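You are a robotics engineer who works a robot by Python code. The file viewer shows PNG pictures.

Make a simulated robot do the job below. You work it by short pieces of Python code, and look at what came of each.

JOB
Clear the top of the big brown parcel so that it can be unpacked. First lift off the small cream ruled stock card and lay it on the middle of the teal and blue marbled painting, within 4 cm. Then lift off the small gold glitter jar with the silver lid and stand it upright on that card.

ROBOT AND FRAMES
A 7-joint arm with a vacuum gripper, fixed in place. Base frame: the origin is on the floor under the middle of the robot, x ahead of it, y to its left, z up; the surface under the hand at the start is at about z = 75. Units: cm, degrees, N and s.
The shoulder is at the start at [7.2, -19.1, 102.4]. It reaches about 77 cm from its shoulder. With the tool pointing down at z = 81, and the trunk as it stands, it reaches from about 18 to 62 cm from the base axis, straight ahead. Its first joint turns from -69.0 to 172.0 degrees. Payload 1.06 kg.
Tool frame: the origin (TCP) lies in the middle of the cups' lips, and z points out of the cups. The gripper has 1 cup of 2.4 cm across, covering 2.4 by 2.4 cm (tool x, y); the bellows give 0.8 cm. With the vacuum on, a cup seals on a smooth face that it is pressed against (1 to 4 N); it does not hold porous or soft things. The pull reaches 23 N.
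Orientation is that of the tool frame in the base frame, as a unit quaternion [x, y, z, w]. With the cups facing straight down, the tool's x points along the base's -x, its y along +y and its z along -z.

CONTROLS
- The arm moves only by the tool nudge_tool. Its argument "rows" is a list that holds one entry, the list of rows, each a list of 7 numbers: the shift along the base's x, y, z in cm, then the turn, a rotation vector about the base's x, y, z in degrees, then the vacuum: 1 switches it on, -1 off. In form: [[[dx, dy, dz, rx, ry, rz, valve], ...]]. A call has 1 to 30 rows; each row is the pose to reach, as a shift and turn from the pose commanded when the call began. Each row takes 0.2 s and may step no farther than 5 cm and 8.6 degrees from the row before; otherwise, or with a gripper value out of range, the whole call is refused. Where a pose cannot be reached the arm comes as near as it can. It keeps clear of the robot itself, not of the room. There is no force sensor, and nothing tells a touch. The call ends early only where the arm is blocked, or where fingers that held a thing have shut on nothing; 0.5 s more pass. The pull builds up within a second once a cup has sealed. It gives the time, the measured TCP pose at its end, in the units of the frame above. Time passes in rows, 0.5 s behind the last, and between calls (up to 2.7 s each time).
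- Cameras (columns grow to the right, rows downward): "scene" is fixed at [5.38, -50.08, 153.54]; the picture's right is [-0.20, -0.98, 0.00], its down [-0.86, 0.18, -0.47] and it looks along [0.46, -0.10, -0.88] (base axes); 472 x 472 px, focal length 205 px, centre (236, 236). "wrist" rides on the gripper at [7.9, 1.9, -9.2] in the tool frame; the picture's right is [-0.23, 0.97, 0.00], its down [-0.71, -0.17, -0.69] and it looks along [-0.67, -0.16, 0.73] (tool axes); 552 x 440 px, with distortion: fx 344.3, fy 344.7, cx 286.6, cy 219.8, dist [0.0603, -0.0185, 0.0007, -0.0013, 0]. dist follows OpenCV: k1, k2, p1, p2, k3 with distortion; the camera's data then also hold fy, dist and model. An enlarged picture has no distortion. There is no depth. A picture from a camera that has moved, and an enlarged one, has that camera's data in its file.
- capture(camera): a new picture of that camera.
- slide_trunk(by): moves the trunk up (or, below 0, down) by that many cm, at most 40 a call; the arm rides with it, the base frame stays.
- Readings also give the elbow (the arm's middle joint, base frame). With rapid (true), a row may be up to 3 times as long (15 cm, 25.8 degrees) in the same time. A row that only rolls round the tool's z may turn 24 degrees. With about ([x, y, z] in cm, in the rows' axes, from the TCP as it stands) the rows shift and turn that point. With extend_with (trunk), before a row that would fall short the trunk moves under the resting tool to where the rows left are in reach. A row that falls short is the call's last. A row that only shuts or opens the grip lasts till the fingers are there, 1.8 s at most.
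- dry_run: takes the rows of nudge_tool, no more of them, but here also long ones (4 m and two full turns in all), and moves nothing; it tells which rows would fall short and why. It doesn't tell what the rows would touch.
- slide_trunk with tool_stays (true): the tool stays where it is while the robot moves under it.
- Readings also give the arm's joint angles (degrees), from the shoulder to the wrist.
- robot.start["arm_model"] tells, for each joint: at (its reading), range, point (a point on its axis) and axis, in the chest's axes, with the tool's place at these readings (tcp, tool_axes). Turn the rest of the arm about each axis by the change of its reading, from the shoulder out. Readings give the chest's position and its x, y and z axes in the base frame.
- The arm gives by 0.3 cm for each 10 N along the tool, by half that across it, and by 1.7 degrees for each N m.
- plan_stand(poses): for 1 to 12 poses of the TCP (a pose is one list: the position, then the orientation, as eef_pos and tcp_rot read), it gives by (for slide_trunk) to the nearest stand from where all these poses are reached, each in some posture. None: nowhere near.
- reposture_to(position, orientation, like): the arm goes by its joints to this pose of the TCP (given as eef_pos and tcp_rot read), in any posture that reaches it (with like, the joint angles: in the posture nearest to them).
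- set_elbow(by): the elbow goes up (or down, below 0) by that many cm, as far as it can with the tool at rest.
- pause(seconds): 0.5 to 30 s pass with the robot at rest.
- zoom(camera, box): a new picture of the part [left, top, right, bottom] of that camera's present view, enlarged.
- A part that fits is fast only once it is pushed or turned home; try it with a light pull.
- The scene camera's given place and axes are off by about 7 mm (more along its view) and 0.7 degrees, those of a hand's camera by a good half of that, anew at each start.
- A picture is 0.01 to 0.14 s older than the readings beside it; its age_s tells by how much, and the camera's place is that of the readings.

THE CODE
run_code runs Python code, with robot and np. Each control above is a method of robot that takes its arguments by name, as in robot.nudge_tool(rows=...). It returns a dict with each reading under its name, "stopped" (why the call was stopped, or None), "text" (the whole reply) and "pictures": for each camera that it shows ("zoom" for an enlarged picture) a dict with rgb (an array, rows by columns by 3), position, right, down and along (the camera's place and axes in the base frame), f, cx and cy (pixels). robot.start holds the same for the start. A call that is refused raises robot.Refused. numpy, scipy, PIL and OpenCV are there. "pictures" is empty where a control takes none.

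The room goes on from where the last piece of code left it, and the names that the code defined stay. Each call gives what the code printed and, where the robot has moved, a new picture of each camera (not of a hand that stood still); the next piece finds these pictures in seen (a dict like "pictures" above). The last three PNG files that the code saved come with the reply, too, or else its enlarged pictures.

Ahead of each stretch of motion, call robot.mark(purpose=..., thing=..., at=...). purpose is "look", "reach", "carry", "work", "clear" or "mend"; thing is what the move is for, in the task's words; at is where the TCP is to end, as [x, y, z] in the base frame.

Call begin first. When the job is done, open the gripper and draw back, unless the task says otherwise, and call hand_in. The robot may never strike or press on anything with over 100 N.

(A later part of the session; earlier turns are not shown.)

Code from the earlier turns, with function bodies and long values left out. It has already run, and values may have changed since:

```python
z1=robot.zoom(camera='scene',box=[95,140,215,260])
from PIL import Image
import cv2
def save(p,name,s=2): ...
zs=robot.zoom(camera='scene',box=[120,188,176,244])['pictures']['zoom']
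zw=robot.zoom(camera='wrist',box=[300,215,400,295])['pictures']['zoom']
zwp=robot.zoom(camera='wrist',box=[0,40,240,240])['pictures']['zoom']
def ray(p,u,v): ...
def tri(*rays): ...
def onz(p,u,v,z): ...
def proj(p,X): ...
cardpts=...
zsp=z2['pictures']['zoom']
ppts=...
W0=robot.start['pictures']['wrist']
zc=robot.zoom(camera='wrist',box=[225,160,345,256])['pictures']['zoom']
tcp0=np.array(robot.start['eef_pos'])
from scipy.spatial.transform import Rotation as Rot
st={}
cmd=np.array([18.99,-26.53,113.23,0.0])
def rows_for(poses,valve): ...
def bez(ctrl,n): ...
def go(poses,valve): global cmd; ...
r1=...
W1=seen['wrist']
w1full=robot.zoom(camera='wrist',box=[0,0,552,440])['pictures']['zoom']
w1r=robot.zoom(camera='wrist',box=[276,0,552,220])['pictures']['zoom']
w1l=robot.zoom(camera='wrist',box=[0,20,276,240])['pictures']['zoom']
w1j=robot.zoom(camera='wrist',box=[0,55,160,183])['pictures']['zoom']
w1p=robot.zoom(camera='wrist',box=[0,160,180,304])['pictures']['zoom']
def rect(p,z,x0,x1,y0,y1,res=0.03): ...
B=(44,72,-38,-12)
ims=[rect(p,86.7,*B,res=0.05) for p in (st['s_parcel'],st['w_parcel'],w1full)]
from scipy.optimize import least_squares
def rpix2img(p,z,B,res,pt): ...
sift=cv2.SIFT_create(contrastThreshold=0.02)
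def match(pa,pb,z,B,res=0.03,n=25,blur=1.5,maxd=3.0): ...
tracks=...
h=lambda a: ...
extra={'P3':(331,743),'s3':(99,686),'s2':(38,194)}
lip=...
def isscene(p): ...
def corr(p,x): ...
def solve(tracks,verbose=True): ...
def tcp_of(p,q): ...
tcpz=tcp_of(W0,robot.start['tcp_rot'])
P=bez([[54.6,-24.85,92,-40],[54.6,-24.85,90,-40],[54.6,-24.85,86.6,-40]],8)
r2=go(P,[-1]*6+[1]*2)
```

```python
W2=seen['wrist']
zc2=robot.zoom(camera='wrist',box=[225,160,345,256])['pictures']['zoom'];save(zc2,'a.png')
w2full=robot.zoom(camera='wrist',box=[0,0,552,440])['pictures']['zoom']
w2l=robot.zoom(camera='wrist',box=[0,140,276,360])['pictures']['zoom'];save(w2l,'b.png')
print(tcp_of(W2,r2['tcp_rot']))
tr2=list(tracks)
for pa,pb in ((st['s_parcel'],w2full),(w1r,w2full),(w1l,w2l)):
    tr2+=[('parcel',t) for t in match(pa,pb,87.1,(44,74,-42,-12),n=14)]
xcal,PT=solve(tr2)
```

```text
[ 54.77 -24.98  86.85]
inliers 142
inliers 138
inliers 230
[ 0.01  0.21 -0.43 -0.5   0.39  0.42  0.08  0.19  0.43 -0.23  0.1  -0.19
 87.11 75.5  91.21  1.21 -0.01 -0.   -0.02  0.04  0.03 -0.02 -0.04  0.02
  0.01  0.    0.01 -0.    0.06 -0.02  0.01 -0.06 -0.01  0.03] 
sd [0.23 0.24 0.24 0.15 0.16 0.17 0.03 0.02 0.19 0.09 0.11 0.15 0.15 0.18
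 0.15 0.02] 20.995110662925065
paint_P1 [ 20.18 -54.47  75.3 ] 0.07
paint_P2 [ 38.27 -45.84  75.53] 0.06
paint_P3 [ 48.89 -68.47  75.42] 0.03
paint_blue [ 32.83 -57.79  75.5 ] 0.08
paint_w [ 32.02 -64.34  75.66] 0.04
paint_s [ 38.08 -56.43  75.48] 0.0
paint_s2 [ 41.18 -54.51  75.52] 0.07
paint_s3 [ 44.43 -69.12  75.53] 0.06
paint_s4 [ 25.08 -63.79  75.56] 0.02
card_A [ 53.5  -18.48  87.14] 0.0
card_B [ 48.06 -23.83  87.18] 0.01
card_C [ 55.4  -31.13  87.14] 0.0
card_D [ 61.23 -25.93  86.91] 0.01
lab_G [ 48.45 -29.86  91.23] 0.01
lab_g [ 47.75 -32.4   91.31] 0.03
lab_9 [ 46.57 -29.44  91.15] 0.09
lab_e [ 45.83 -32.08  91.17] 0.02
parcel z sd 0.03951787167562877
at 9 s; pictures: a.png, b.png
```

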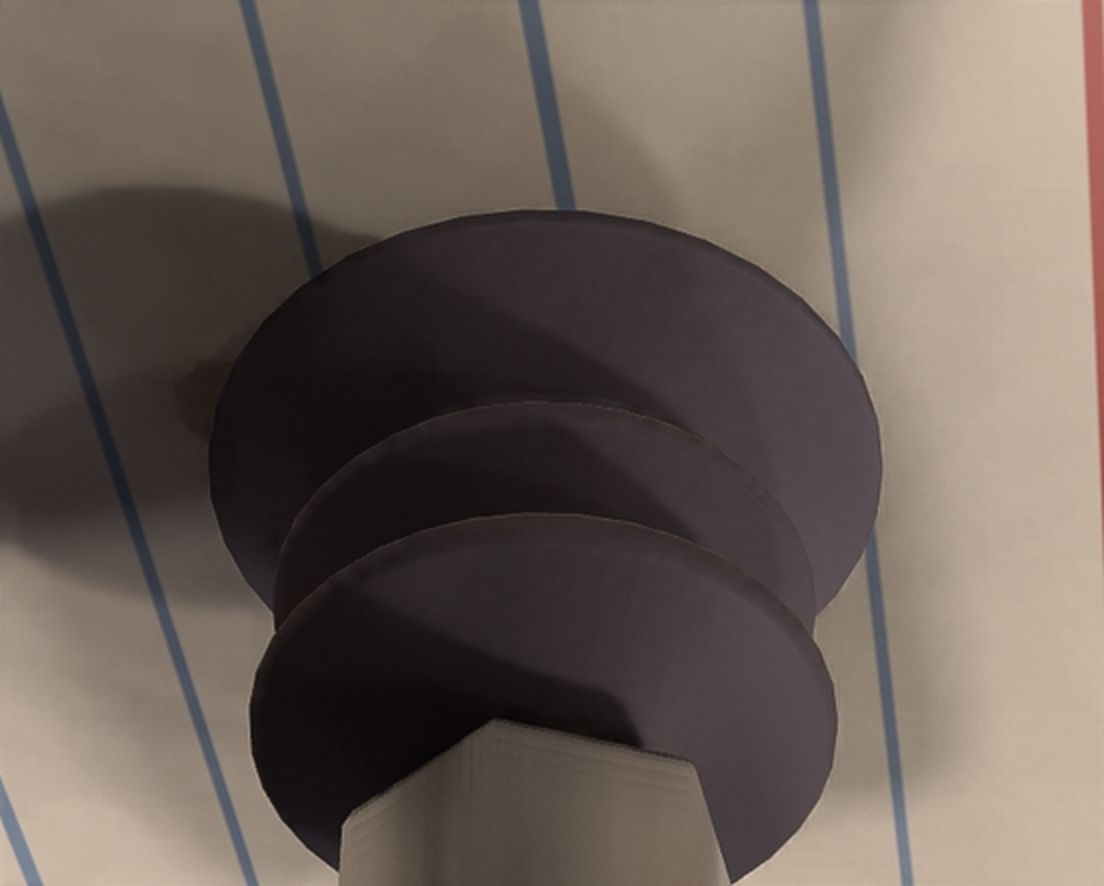

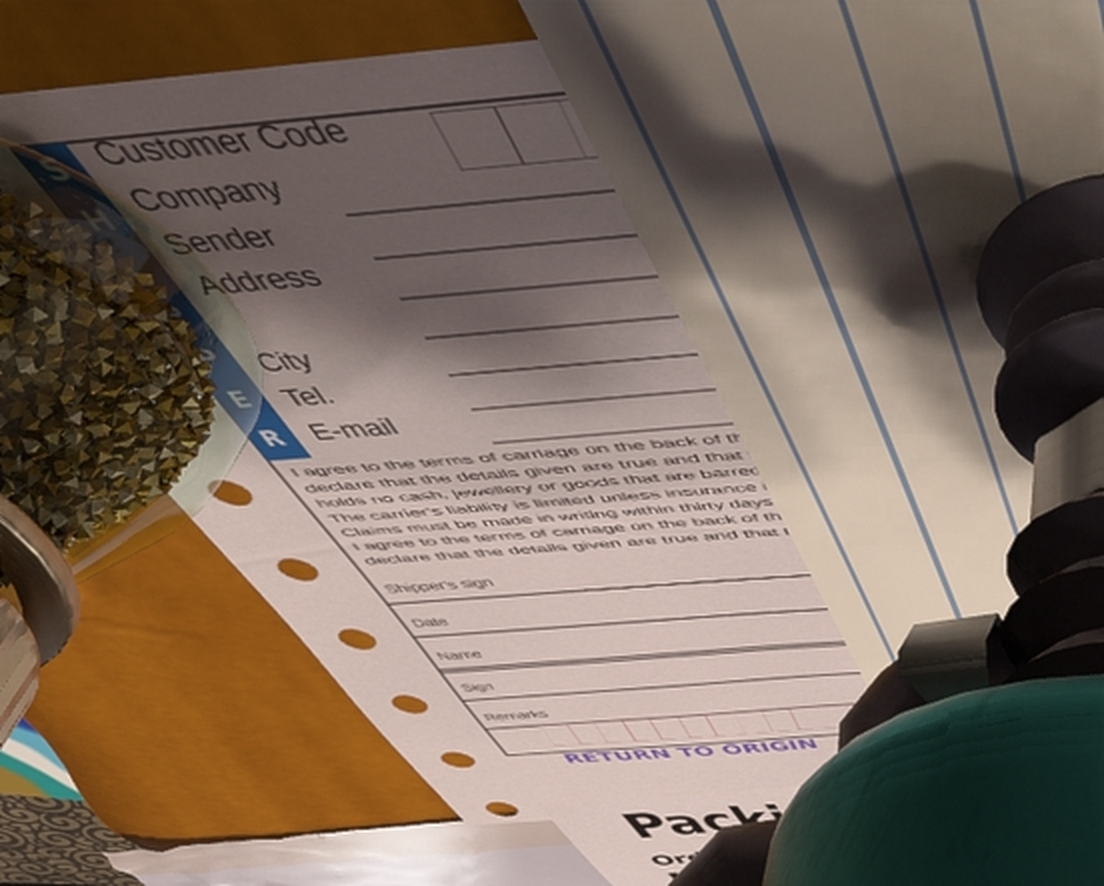

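```python
pc=(PT['paint_P1']+PT['paint_P3'])/2;print(pc)
robot.mark(purpose='carry',thing='small cream ruled stock card',at=[34.5,-61.4,75.4])
P=bez([[54.6,-24.85,95,-40]],6)
r3=go(P,1)
```

```text
[ 34.54 -61.47  75.36]
t: 10.4
eef_pos: [54.5, -24.83, 95.13]
tcp_rot: [0.343, 0.939, 0.0, 0.002]
joint angles: [-21.7, 142.8, 42.6, 67.5, -54.9, 81.8, -124.3]
elbow: [28.68, -35.78, 115.66]
joints allow a turn about the tool's z of: [300.0, -50.0]
trunk travel left (down, up): [-31.8, 17.4]
chest position: [5.49, -0.06, 103.45]
chest axes: [[0.8493, 0.0, -0.528], [0.0, 1.0, 0.0], [0.528, 0.0, 0.8493]]
stopped None cmd [ 54.6  -24.85  95.   -40.  ]
at 10 s; pictures: scene, wrist
```

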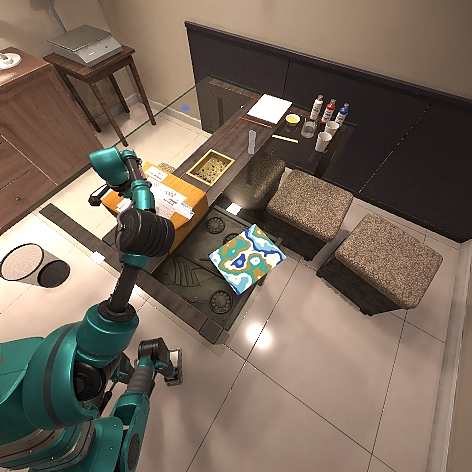

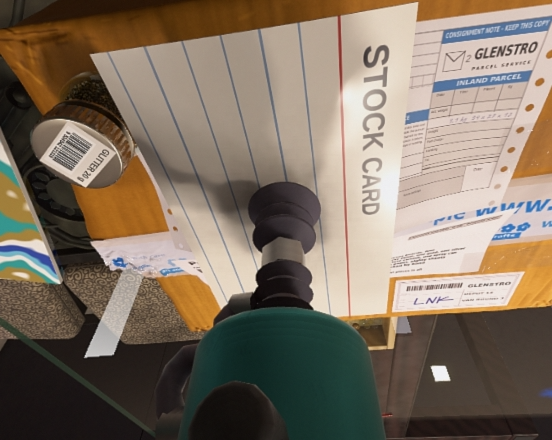

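```python
W3=seen['wrist']
zc3=robot.zoom(camera='wrist',box=[225,160,345,256])['pictures']['zoom'];save(zc3,'a.png')
w3j=robot.zoom(camera='wrist',box=[10,65,170,193])['pictures']['zoom'];save(w3j,'b.png')
w3r=robot.zoom(camera='wrist',box=[276,0,552,220])['pictures']['zoom']
P=bez([[47,-39,98,-47],[34.5,-61.4,98,-60],[34.5,-61.4,92,-60],[34.5,-61.4,80,-60]],17)
print(P)
d=robot.dry_run(rows=rows_for(P,1))['text'];print(d)
if 'every row' in d:
    robot.mark(purpose='carry',thing='small cream ruled stock card',at=[34.5,-61.4,75.0])
    r4=go(P,1)
```

```text
[[ 54.39 -25.24  95.08 -40.19]
 [ 53.77 -26.39  95.31 -40.77]
 [ 52.76 -28.27  95.63 -41.73]
 [ 51.37 -30.81  96.   -43.05]
 [ 49.67 -33.94  96.34 -44.7 ]
 [ 47.69 -37.55  96.6  -46.64]
 [ 45.51 -41.51  96.71 -48.8 ]
 [ 43.22 -45.68  96.57 -51.11]
 [ 40.88 -49.9   96.07 -53.46]
 [ 38.63 -53.96  95.03 -55.75]
 [ 36.65 -57.54  93.14 -57.78]
 [ 35.28 -60.    90.19 -59.2 ]
 [ 34.69 -61.06  86.83 -59.8 ]
 [ 34.53 -61.34  83.93 -59.97]
 [ 34.5  -61.4   81.77 -60.  ]
 [ 34.5  -61.4   80.45 -60.  ]
 [ 34.5  -61.4   80.   -60.  ]]
every row is in reach
t: 14.1
eef_pos: [34.62, -61.54, 79.92]
tcp_rot: [0.5, 0.866, 0.0, 0.001]
joint angles: [12.5, 86.4, 16.3, 58.8, -91.4, 85.7, -152.1]
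elbow: [9.29, -49.26, 100.34]
joints allow a turn about the tool's z of: [320.0, -20.0]
trunk travel left (down, up): [-31.8, 17.4]
chest position: [5.49, -0.06, 103.49]
chest axes: [[0.8495, 0.0, -0.5276], [0.0, 1.0, 0.0], [0.5276, 0.0, 0.8495]]
stopped None cmd [ 34.5 -61.4  80.  -60. ]
at 14 s; pictures: scene, wrist, a.png, b.png
```

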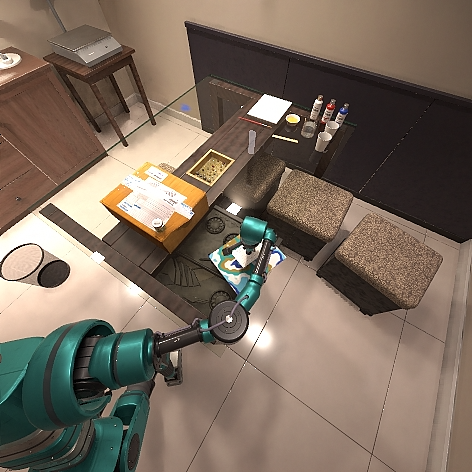

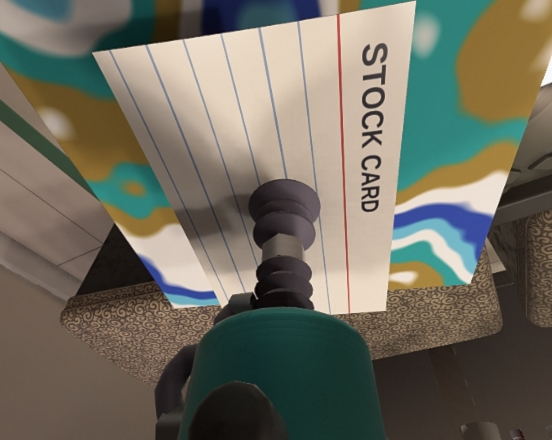

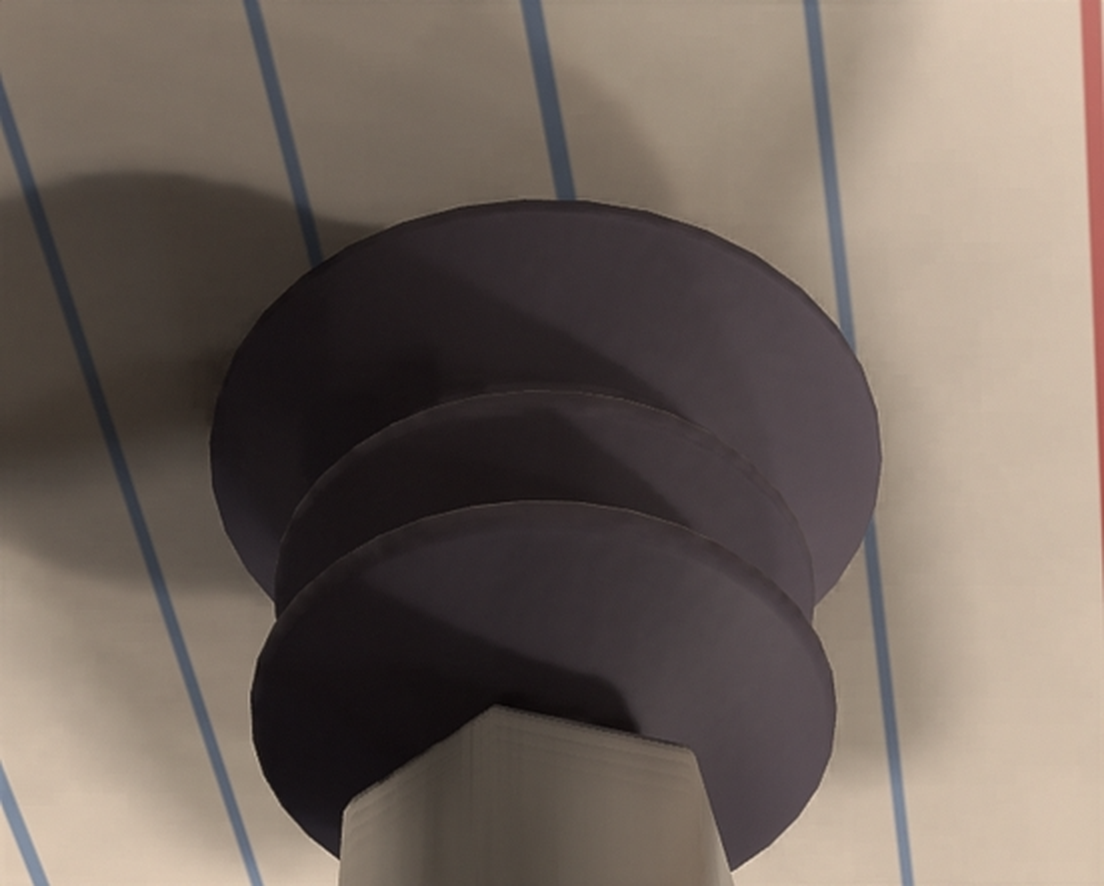

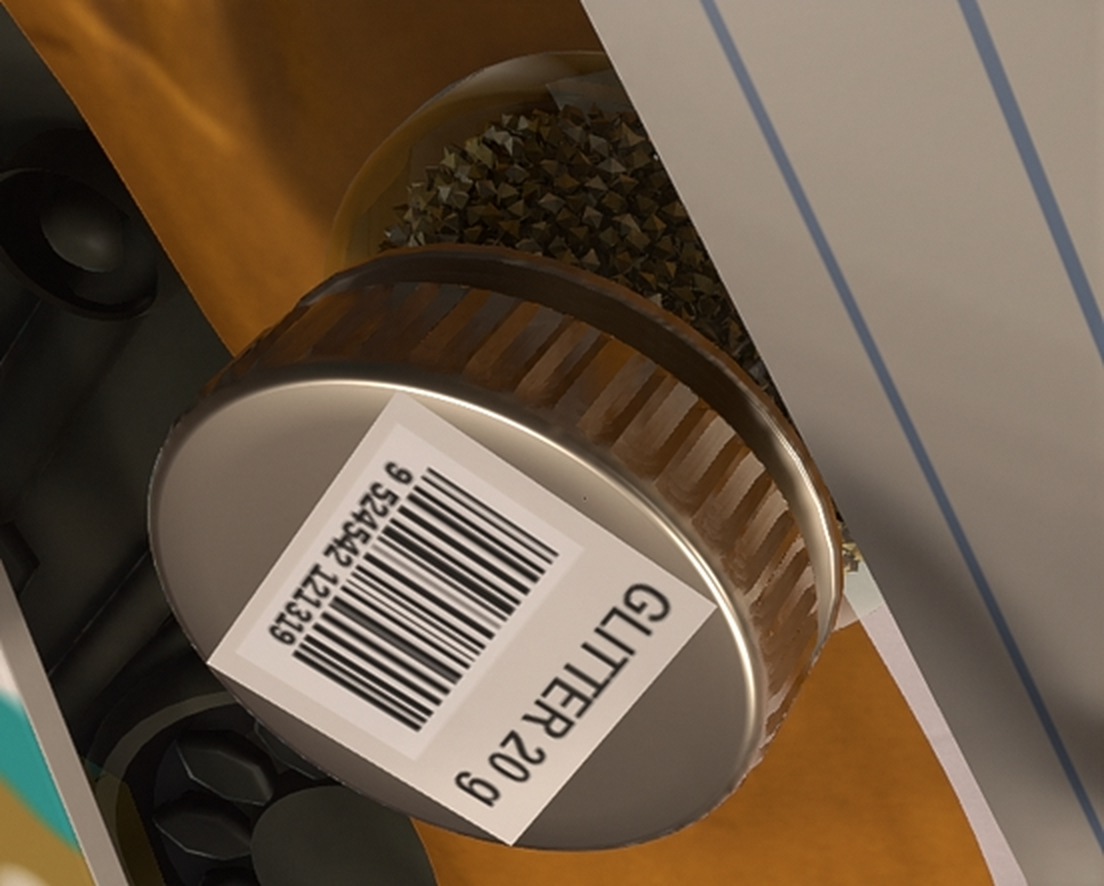

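```python
W4=seen['wrist']
w4=robot.zoom(camera='wrist',box=[0,0,552,440])['pictures']['zoom'];save(w4,'a.png')
s4j=robot.zoom(camera='scene',box=[130,195,186,251])['pictures']['zoom'];save(s4j,'b.png')
c=corr(w4,xcal)
for k in PT:
    if k.startswith('paint'):print(k,proj(c,PT[k])*2)
```

```text
paint_P1 [-499.44 -616.64]
paint_P2 [ 1601.55 -1349.57]
paint_P3 [939.1  569.77]
paint_blue [532.7   60.36]
paint_w [428.47 349.1 ]
paint_s [841.2  71.5]
paint_s2 [1069.62    9.62]
paint_s3 [804.19 559.86]
paint_s4 [100.67 247.89]
at 14 s; pictures: a.png, b.png
```

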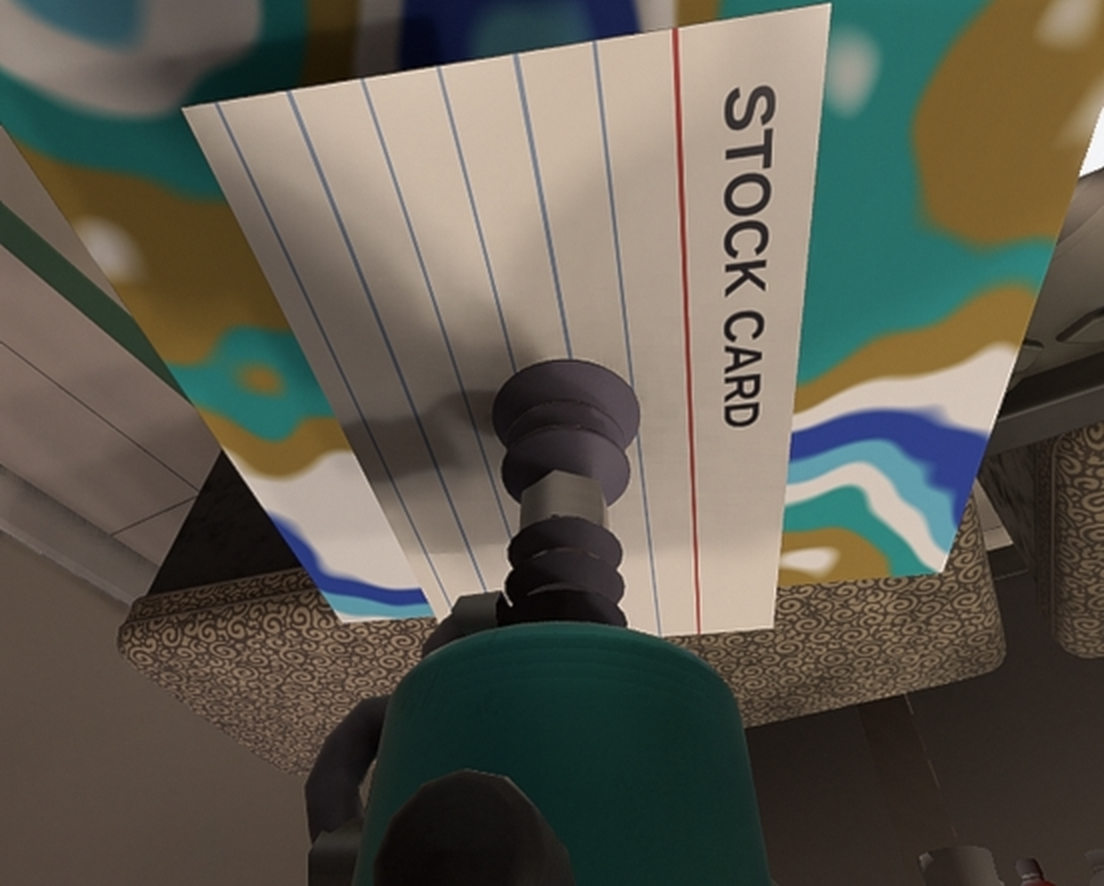

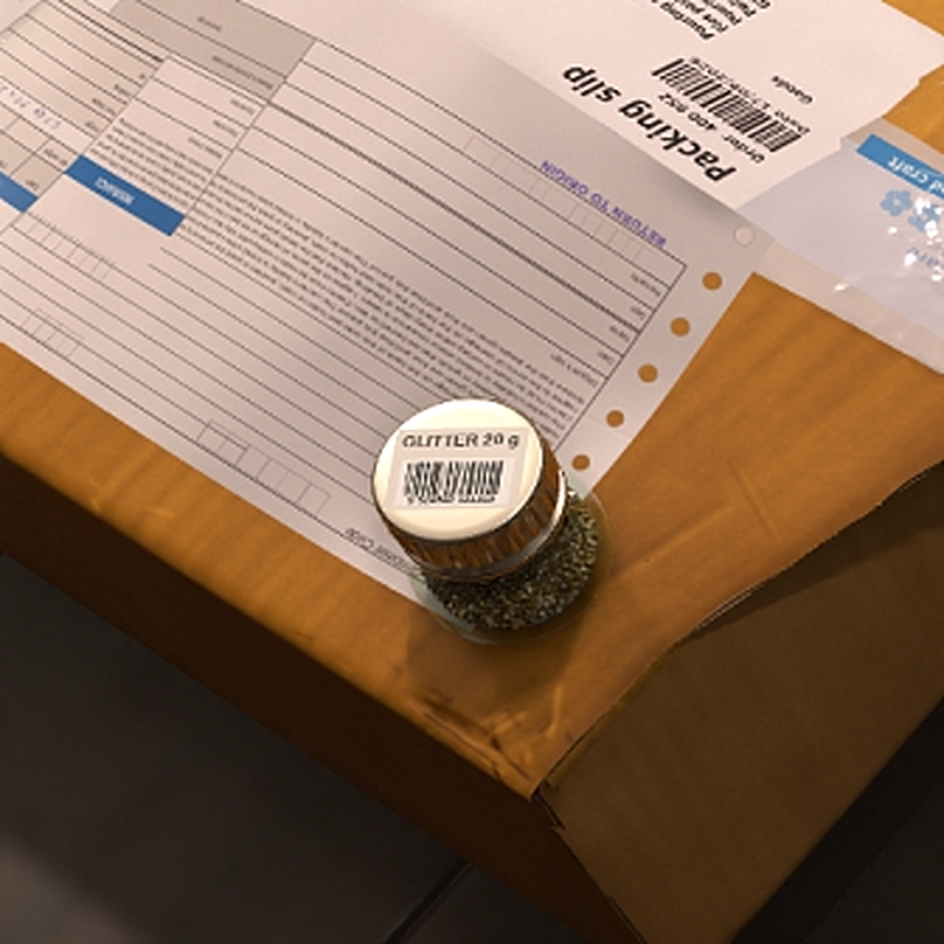

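```python
a=robot.zoom(camera='scene',box=[95,140,215,260])['pictures']['zoom']
b=robot.zoom(camera='scene',box=[113,160,193,240])['pictures']['zoom']
def side(ps,name,s=1.6):
    im=np.hstack([p['rgb'] for p in ps]);Image.fromarray(cv2.resize(im,None,fx=s,fy=s,interpolation=cv2.INTER_CUBIC)).save(name)
side([z1['pictures']['zoom'],a],'a.png');side([st['s_parcel'],b],'b.png');side([W1,W3],'c.png',1.4)
for p in (s4j,zs,b,st['s_parcel']):print({k:v for k,v in p.items() if k!='rgb'})
```

```text
{'position': array([  5.38, -50.08, 153.54]), 'right': array([-0.2 , -0.98,  0.  ]), 'down': array([-0.86,  0.18, -0.47]), 'along': array([ 0.46, -0.1 , -0.88]), 'f': 1727.1, 'cx': 893.4, 'cy': 345.6, 'age_s': 0.039}
{'position': array([  5.38, -50.08, 153.54]), 'right': array([-0.2 , -0.98,  0.  ]), 'down': array([-0.86,  0.18, -0.47]), 'along': array([ 0.46, -0.1 , -0.88]), 'f': 1727.1, 'cx': 977.7, 'cy': 404.6, 'age_s': 0.037}
{'position': array([  5.38, -50.08, 153.54]), 'right': array([-0.2 , -0.98,  0.  ]), 'down': array([-0.86,  0.18, -0.47]), 'along': array([ 0.46, -0.1 , -0.88]), 'f': 1209.0, 'cx': 725.7, 'cy': 448.4, 'age_s': 0.039}
{'position': array([  5.38, -50.08, 153.54]), 'right': array([-0.2 , -0.98,  0.  ]), 'down': array([-0.86,  0.18, -0.47]), 'along': array([ 0.46, -0.1 , -0.88]), 'f': 1209.0, 'cx': 725.7, 'cy': 448.4, 'age_s': 0.037}
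at 14 s; pictures: a.png, b.png, c.png
```

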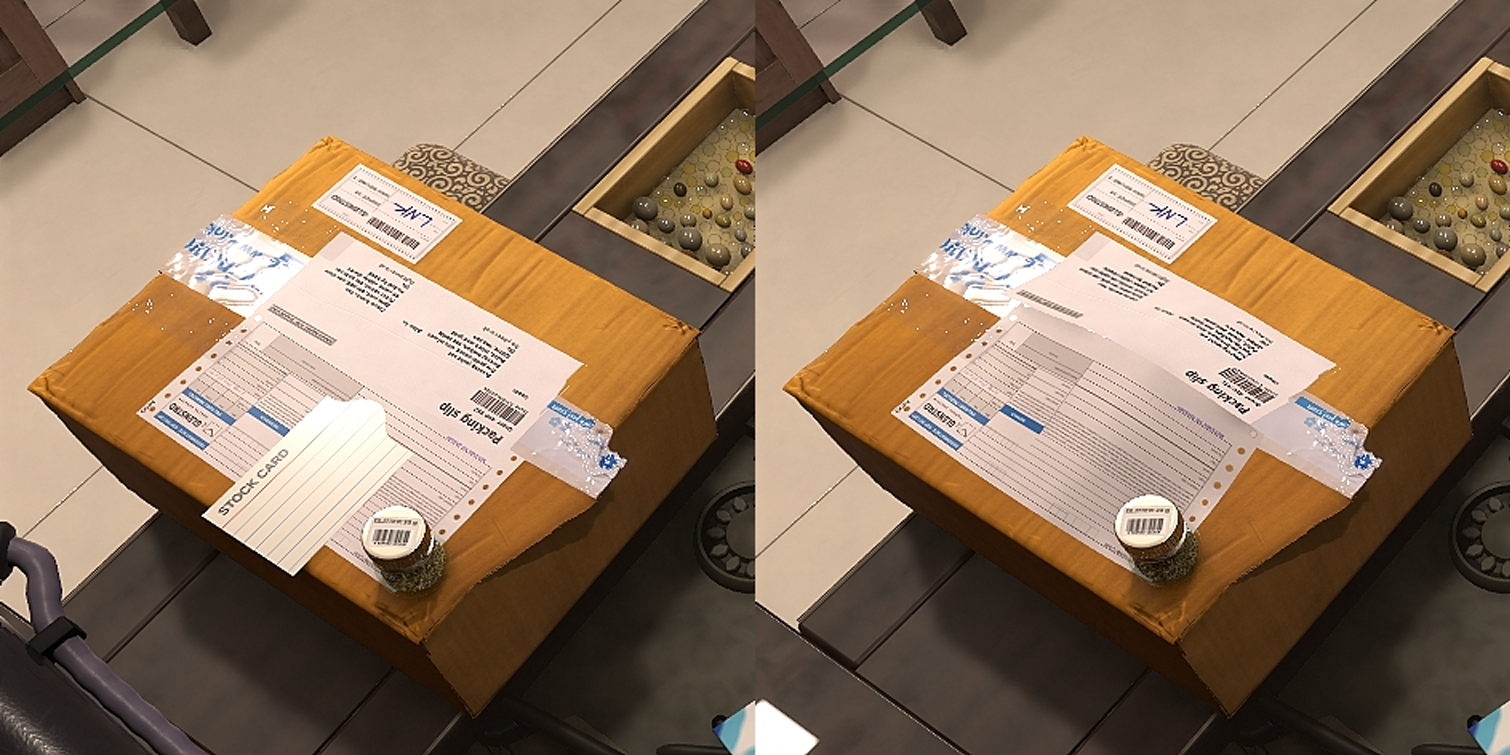

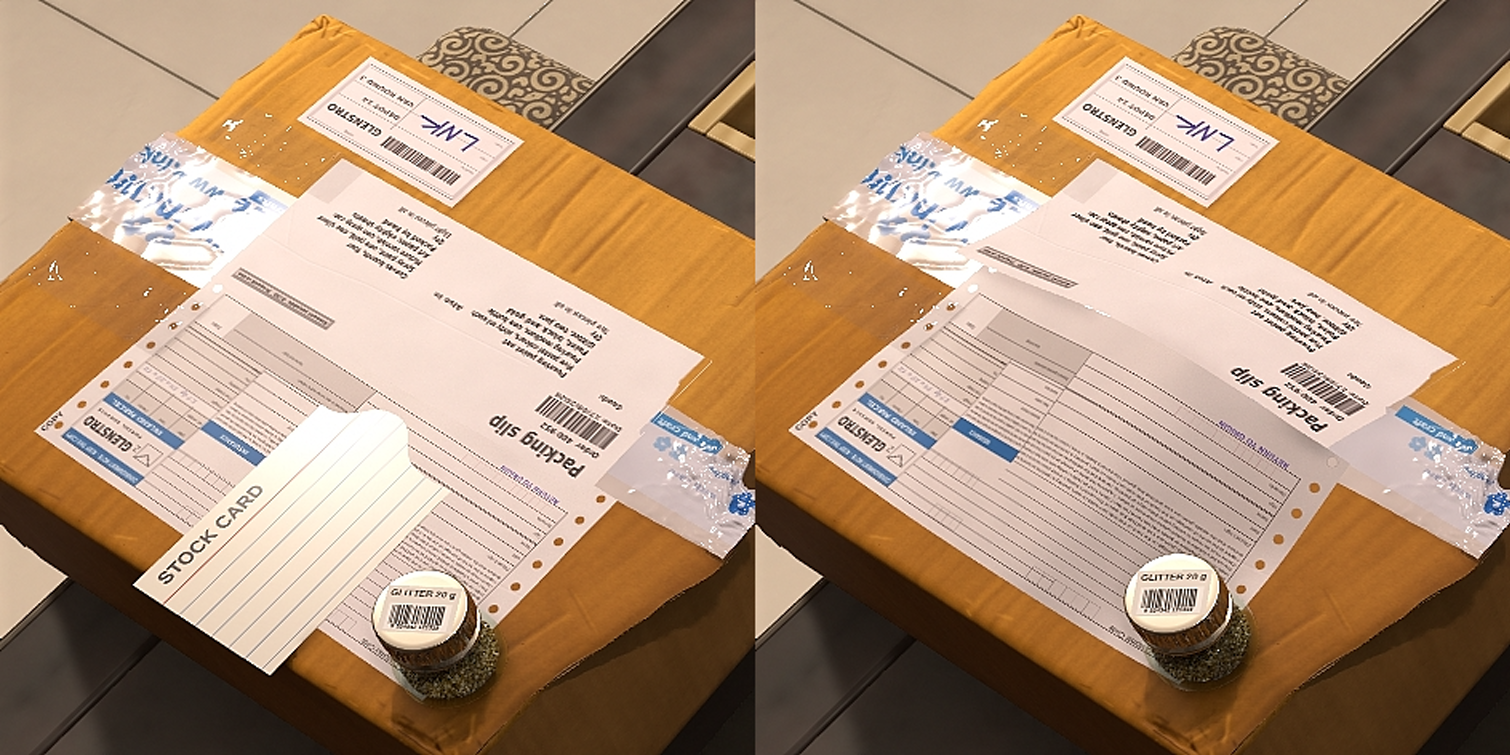

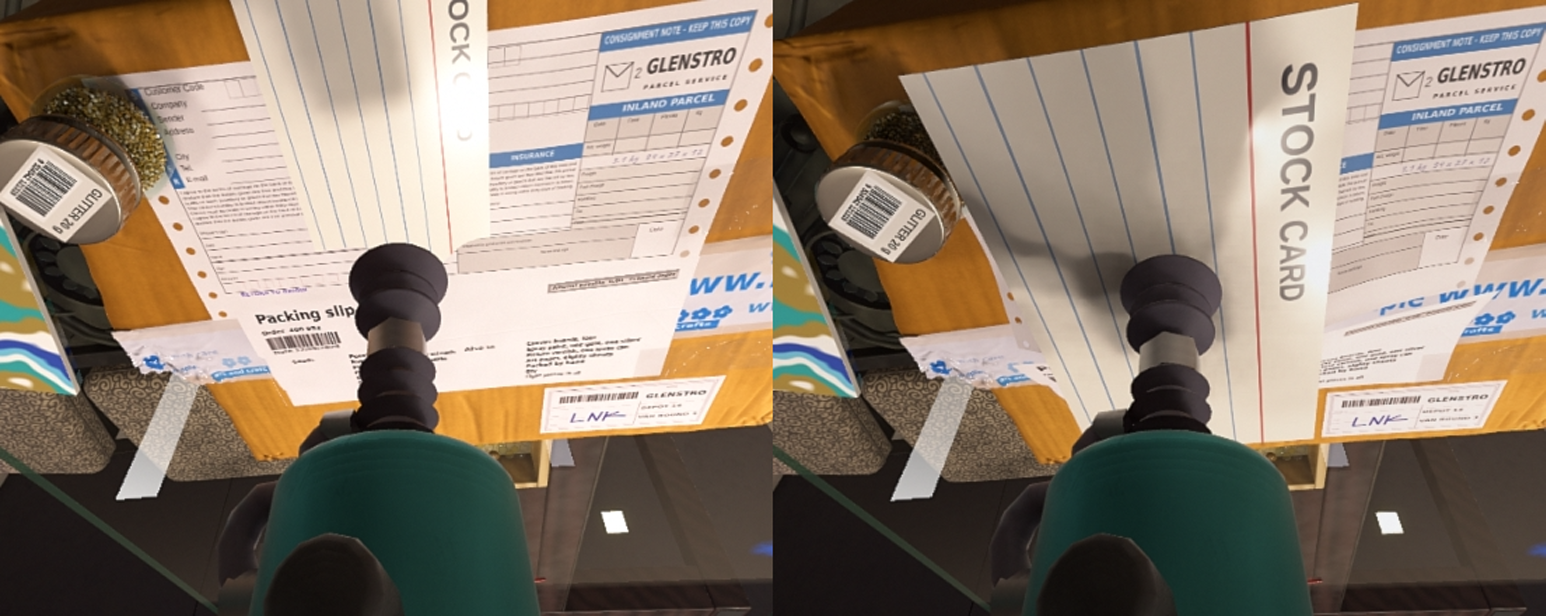

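```python
add={'P3':(943,572),'s3':(809,561),'s':(848,70),'s4':(104,249)}
tr3=[]
for n,t in tr2:
    if n.startswith('paint_') and n[6:] in add: t=t+[(w4,h(add[n[6:]]))]
    tr3.append((n,t))
tr3.append(('paint_P4',[(st['s_paint'],np.array([469.,226.5])),(w4,h((341,623)))]))
tr3.append(('paint_o',[(st['s_paint'],np.array([334.,293.])),(w4,h((260,378))),(zwp,h((160,393)))]))
xcal,PT=solve(tr3)
pc=sum(PT['paint_P%d'%i] for i in (1,2,3,4))/4;print('centre',pc,'tcp',tcp_of(W4,r4['tcp_rot']))
```

```text
[ 0.01  0.15 -0.31 -0.5   0.39  0.36  0.08  0.18  0.51 -0.24  0.09 -0.24
 87.07 75.49 91.17  1.2   0.   -0.01 -0.03  0.04  0.03 -0.02 -0.01 -0.01
 -0.   -0.    0.01 -0.01 -0.04  0.03  0.02  0.    0.   -0.    0.06 -0.01
  0.02 -0.06 -0.01  0.04] 
sd [0.23 0.22 0.18 0.15 0.15 0.1  0.02 0.02 0.16 0.08 0.1  0.09 0.13 0.15
 0.13 0.02] 21.995640904549028
paint_P1 [ 20.26 -54.51  75.28] 0.06
paint_P2 [ 38.33 -45.87  75.51] 0.06
paint_P3 [ 48.95 -68.47  75.43] 0.03
paint_blue [ 32.9  -57.82  75.49] 0.09
paint_w [ 32.09 -64.36  75.66] 0.03
paint_s [ 38.13 -56.44  75.48] 0.02
paint_s2 [ 41.24 -54.53  75.51] 0.07
paint_s3 [ 44.51 -69.11  75.54] 0.06
paint_s4 [ 25.16 -63.82  75.55] 0.02
card_A [ 53.52 -18.51  87.09] 0.01
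card_B [ 48.1  -23.86  87.13] 0.01
card_C [ 55.43 -31.15  87.1 ] 0.0
card_D [ 61.24 -25.95  86.87] 0.01
lab_G [ 48.49 -29.88  91.19] 0.01
lab_g [ 47.79 -32.42  91.27] 0.03
lab_9 [ 46.61 -29.46  91.11] 0.09
lab_e [ 45.88 -32.1   91.13] 0.02
paint_P4 [ 30.85 -77.03  75.45] 0.01
paint_o [ 28.22 -66.56  75.48] 0.04
parcel z sd 0.039560490553730045
centre [ 34.6  -61.47  75.42] tcp [ 34.59 -61.49  80.02]
at 14 s; pictures: none, as the robot has not moved
```

```python
robot.mark(purpose='carry',thing='small cream ruled stock card',at=[34.5,-61.4,75.15])
r5=go(bez([[34.5,-61.4,75.15,-60]],6),1)
zc5=robot.zoom(camera='wrist',box=[225,160,345,256])['pictures']['zoom'];save(zc5,'a.png')
b5=robot.zoom(camera='scene',box=[113,160,193,240])['pictures']['zoom'];side([b,b5],'b.png')
```

```text
t: 15.6
eef_pos: [34.51, -61.49, 75.54]
tcp_rot: [0.502, 0.865, -0.002, 0.0]
joint angles: [-2.5, 95.6, 4.0, 57.4, -68.5, 67.5, -154.9]
elbow: [11.5, -49.03, 103.42]
joints allow a turn about the tool's z of: [360.0, -10.0]
trunk travel left (down, up): [-31.8, 17.4]
chest position: [5.52, 0.06, 103.49]
chest axes: [[0.8499, -0.0004, -0.5269], [0.0, 1.0, -0.0007], [0.5269, 0.0006, 0.8499]]
stopped None cmd [ 34.5  -61.4   75.15 -60.  ]
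at 16 s; pictures: scene, wrist, a.png, b.png
```

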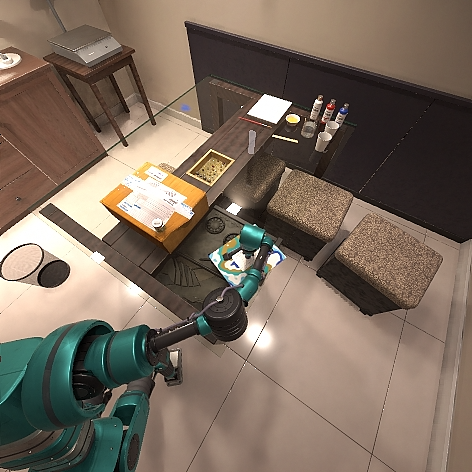

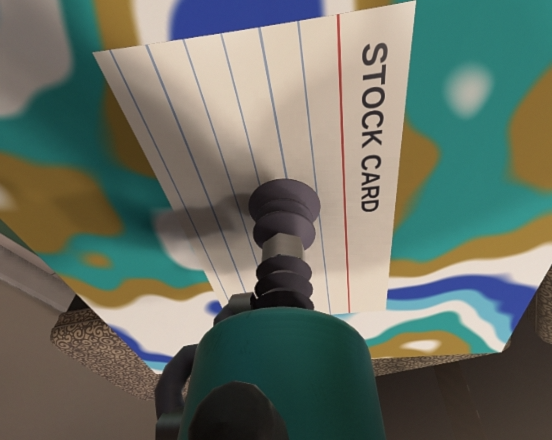

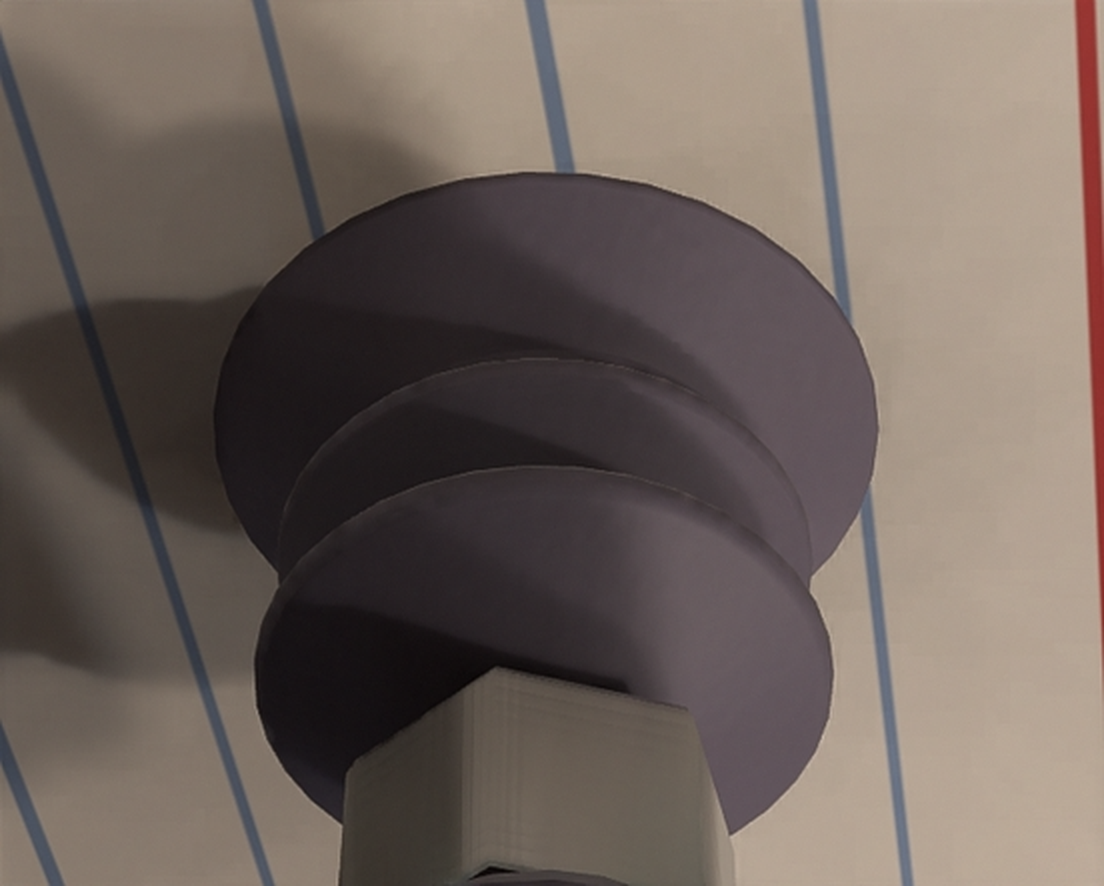

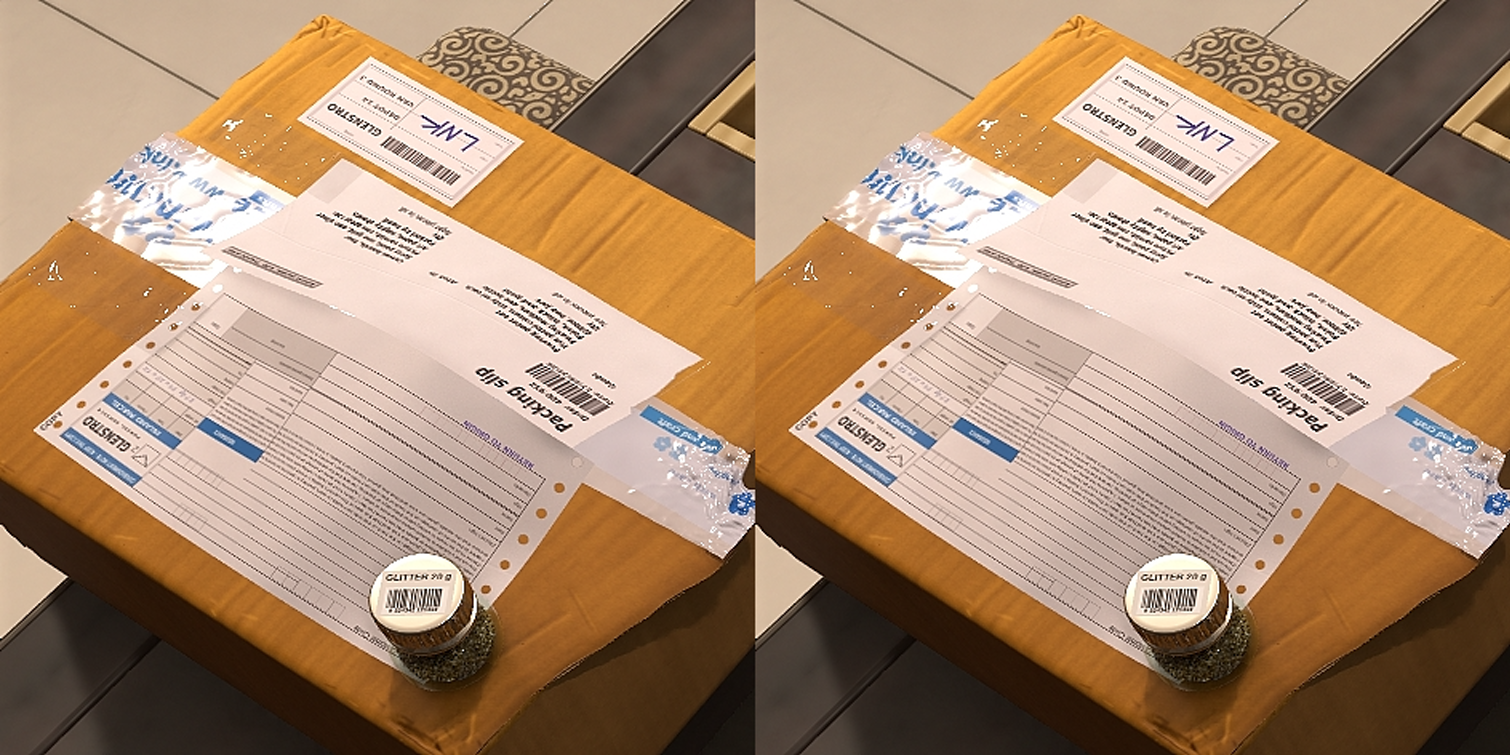

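```python
W5=seen['wrist'];c5=corr(W5,xcal)
print(tcp_of(W5,r5['tcp_rot']))
print('s',proj(c5,PT['paint_s']),'obs 469,90; P3',proj(c5,PT['paint_P3']),'obs 503,351; o',proj(c5,PT['paint_o']),'obs 97,260')
c2=corr(W2,xcal)
print('width on parcel',np.linalg.norm(onz(c2,91,53,87.1)-onz(c2,417,1.5,87.1)))
for z in (75.4,75.5,75.7,75.9): print(z,np.linalg.norm(onz(c5,93,52.5,z)-onz(c5,415.5,1,z)))
L=[]
for a_,b_ in (((399,428),(717,605)),((523,430),(511,845)),((387,506),(398,390)),((513,509),(207,663))):
    X,e=tri(ray(corr(s4j,xcal),*h(a_)),ray(corr(w3j,xcal),*h(b_)));print(X,e);L.append(X)
print(np.mean(L,0))
print(onz(corr(s4j,xcal),*h((459,470)),91.17))
```

```text
[ 34.53 -61.51  75.52]
s [469.56  89.16] obs 469,90; P3 [501.28 351.69] obs 503,351; o [ 94.07 259.43] obs 97,260
width on parcel 7.435357077250109
75.4 7.6723081859497775
75.5 7.587568586245086
75.7 7.418089386835689
75.9 7.248610187426295
[ 49.23 -29.71  91.19] [0.0, 0.0]
[ 48.69 -32.31  91.22] [0.08, 0.08]
[ 47.3  -29.38  91.18] [0.03, 0.03]
[ 46.76 -32.    91.19] [0.06, 0.06]
[ 47.99 -30.85  91.19]
[ 47.92 -30.9   91.17]
at 16 s; pictures: none, as the robot has not moved
```

```python
robot.mark(purpose='clear',thing='small cream ruled stock card',at=[34.5,-61.4,79])
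c0=cmd.copy()
r6=go([c0,c0,c0+[0,0,.4,0],c0+[0,0,1.2,0],c0+[0,0,2.5,0],c0+[0,0,3.85,0]],-1)
W6=robot.capture(camera='wrist')['pictures']['wrist']
# card left behind? its corner must have moved in the wrist picture
dif=np.abs(W6['rgb'][40:215,355:395].astype(float)-W5['rgb'][40:215,355:395]).mean();print('dif',dif)
P=bez([[34.5,-61.4,96,-60],[39,-51,102,-60],[47.95,-30.85,102,-60],[47.95,-30.85,94.5,-60]],15)
print(P)
d=robot.dry_run(rows=rows_for(P,-1))['text'];print(d)
if dif>15 and 'every row' in d:
    robot.mark(purpose='reach',thing='small gold glitter jar with the silver lid',at=[47.95,-30.85,90.9])
    r7=go(P,-1)
save(W6,'a.png')
save(robot.zoom(camera='scene',box=[207,219,287,299])['pictures']['zoom'],'b.png')
```

```text
t: 17.7
eef_pos: [34.55, -61.52, 79.01]
tcp_rot: [0.502, 0.865, -0.001, 0.001]
joint angles: [11.2, 87.0, 14.3, 58.7, -89.1, 83.0, -152.1]
elbow: [9.42, -49.49, 100.83]
joints allow a turn about the tool's z of: [320.0, -20.0]
trunk travel left (down, up): [-31.8, 17.4]
chest position: [5.52, -0.06, 103.49]
chest axes: [[0.8499, 0.0, -0.5269], [0.0, 1.0, 0.0], [0.5269, 0.0, 0.8499]]
stopped None cmd [ 34.5 -61.4  79.  -60. ]
dif 62.06128571428572
[[ 34.5  -61.4   79.52 -60.  ]
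 [ 34.53 -61.34  81.06 -60.  ]
 [ 34.64 -61.08  83.54 -60.  ]
 [ 34.95 -60.36  86.78 -60.  ]
 [ 35.63 -58.8   90.42 -60.  ]
 [ 36.8  -56.13  93.91 -60.  ]
 [ 38.41 -52.47  96.68 -60.  ]
 [ 40.27 -48.23  98.51 -60.  ]
 [ 42.2  -43.85  99.45 -60.  ]
 [ 44.03 -39.69  99.62 -60.  ]
 [ 45.65 -36.04  99.12 -60.  ]
 [ 46.92 -33.17  98.   -60.  ]
 [ 47.69 -31.43  96.43 -60.  ]
 [ 47.93 -30.89  95.02 -60.  ]
 [ 47.95 -30.85  94.5  -60.  ]]
every row is in reach
t: 21.0
eef_pos: [47.87, -30.89, 94.55]
tcp_rot: [0.502, 0.865, -0.002, 0.0]
joint angles: [-11.0, 127.5, 37.6, 83.6, -62.2, 82.4, -103.4]
elbow: [22.17, -41.91, 115.27]
joints allow a turn about the tool's z of: [290.0, -70.0]
trunk travel left (down, up): [-31.8, 17.4]
chest position: [5.53, -0.03, 103.45]
chest axes: [[0.8492, 0.0, -0.5281], [0.0, 1.0, 0.0], [0.5281, 0.0, 0.8492]]
stopped None cmd [ 47.95 -30.85  94.5  -60.  ]
at 21 s; pictures: scene, wrist, a.png, b.png
```

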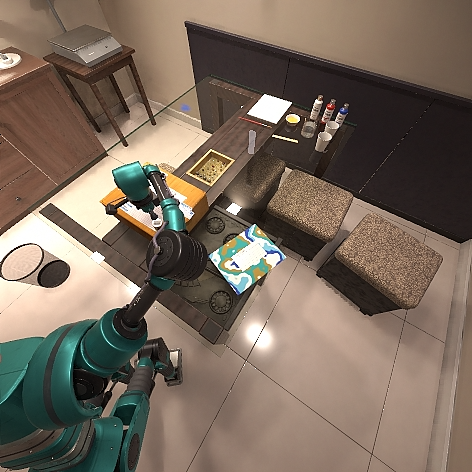

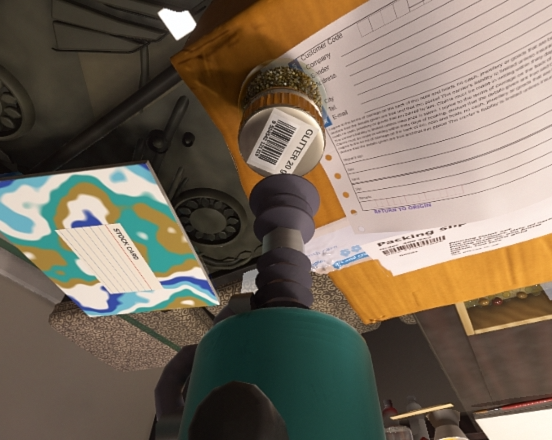

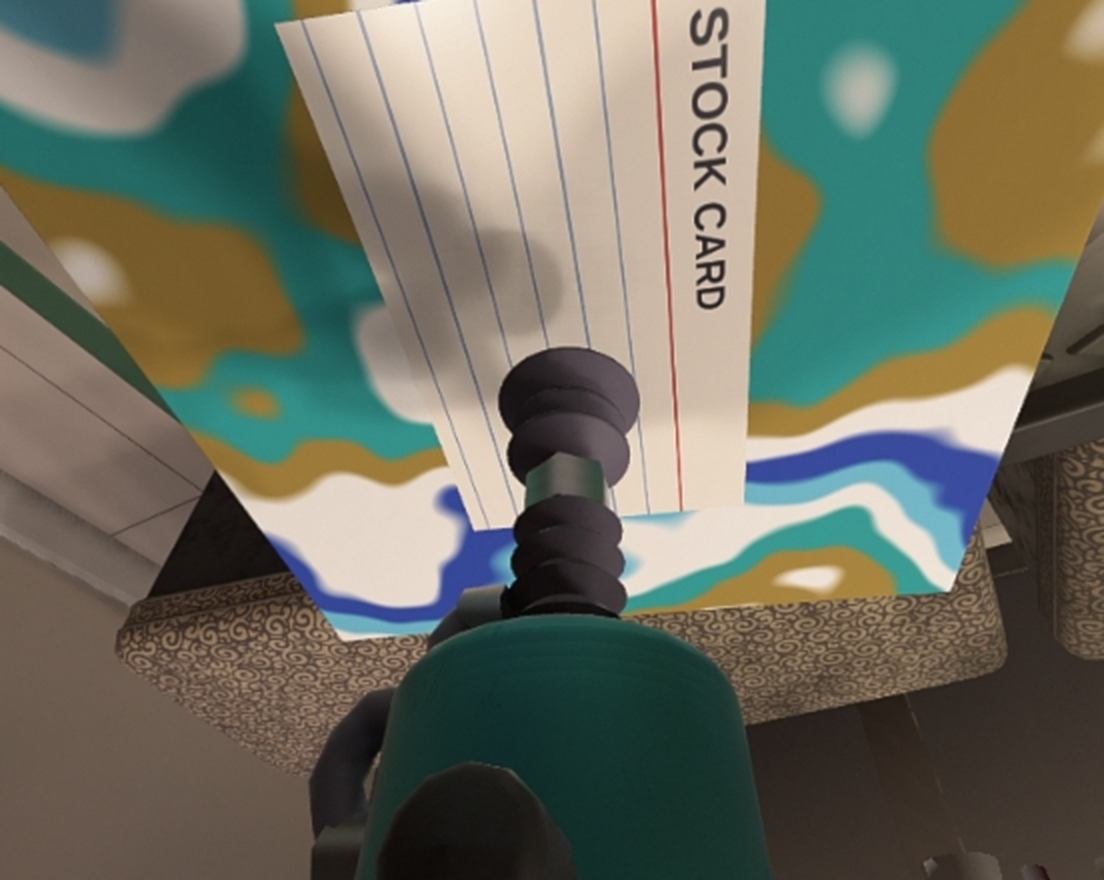

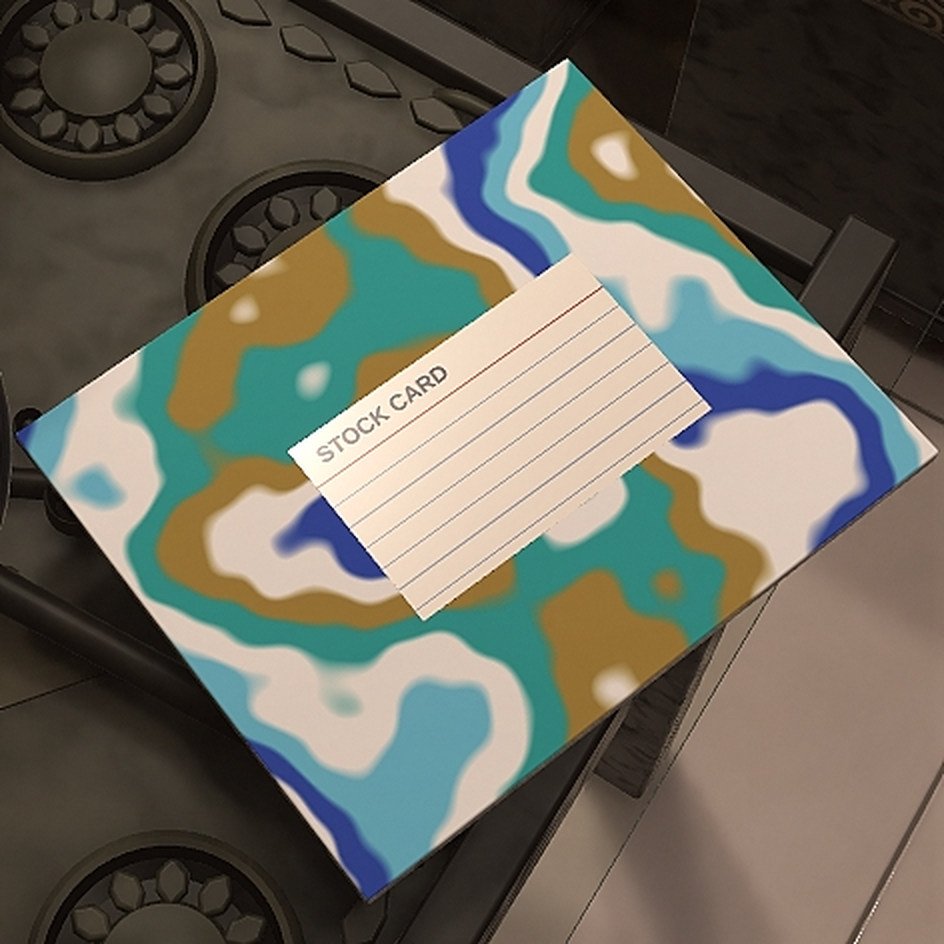

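```python
sp7=robot.zoom(camera='scene',box=[207,219,287,299])['pictures']['zoom'];c=corr(sp7,xcal)
CC=np.array([onz(c,*h(p),75.5) for p in ((288,452),(574,251),(711,408),(423,621))]);print(CC,CC.mean(0))
PP=np.array([onz(c,*h(p),75.5) for p in ((15,435),(568,58),(938,453),(371,901))]);print(PP.mean(0),np.linalg.norm(PP.mean(0)-CC.mean(0)))
w7j=robot.zoom(camera='wrist',box=[200,50,370,186])['pictures']['zoom'];c=corr(w7j,xcal)
im=cv2.resize(w7j['rgb'],None,fx=2,fy=2,interpolation=cv2.INTER_CUBIC)
for z,rad,col in((91.19,1.8,(255,0,0)),(91.19,1.2,(0,255,0)),(87.1,2.0,(0,255,255))):
  for a_ in np.linspace(0,2*np.pi,40):
    u=proj(c,np.array([47.95+rad*np.cos(a_),-30.88+rad*np.sin(a_),z]))*2
    cv2.circle(im,(int(u[0]),int(u[1])),2,col,-1)
Image.fromarray(im).save('a.png');print(tcp_of(w7j,r7['tcp_rot']))
```

```text
[[ 35.62 -55.02  75.5 ]
 [ 41.03 -66.68  75.5 ]
 [ 34.1  -69.79  75.5 ]
 [ 28.75 -58.2   75.5 ]] [ 34.88 -62.42  75.5 ]
[ 34.54 -61.48  75.5 ] 1.0012653147000836
[ 48.01 -30.9   94.53]
at 21 s; pictures: a.png
```

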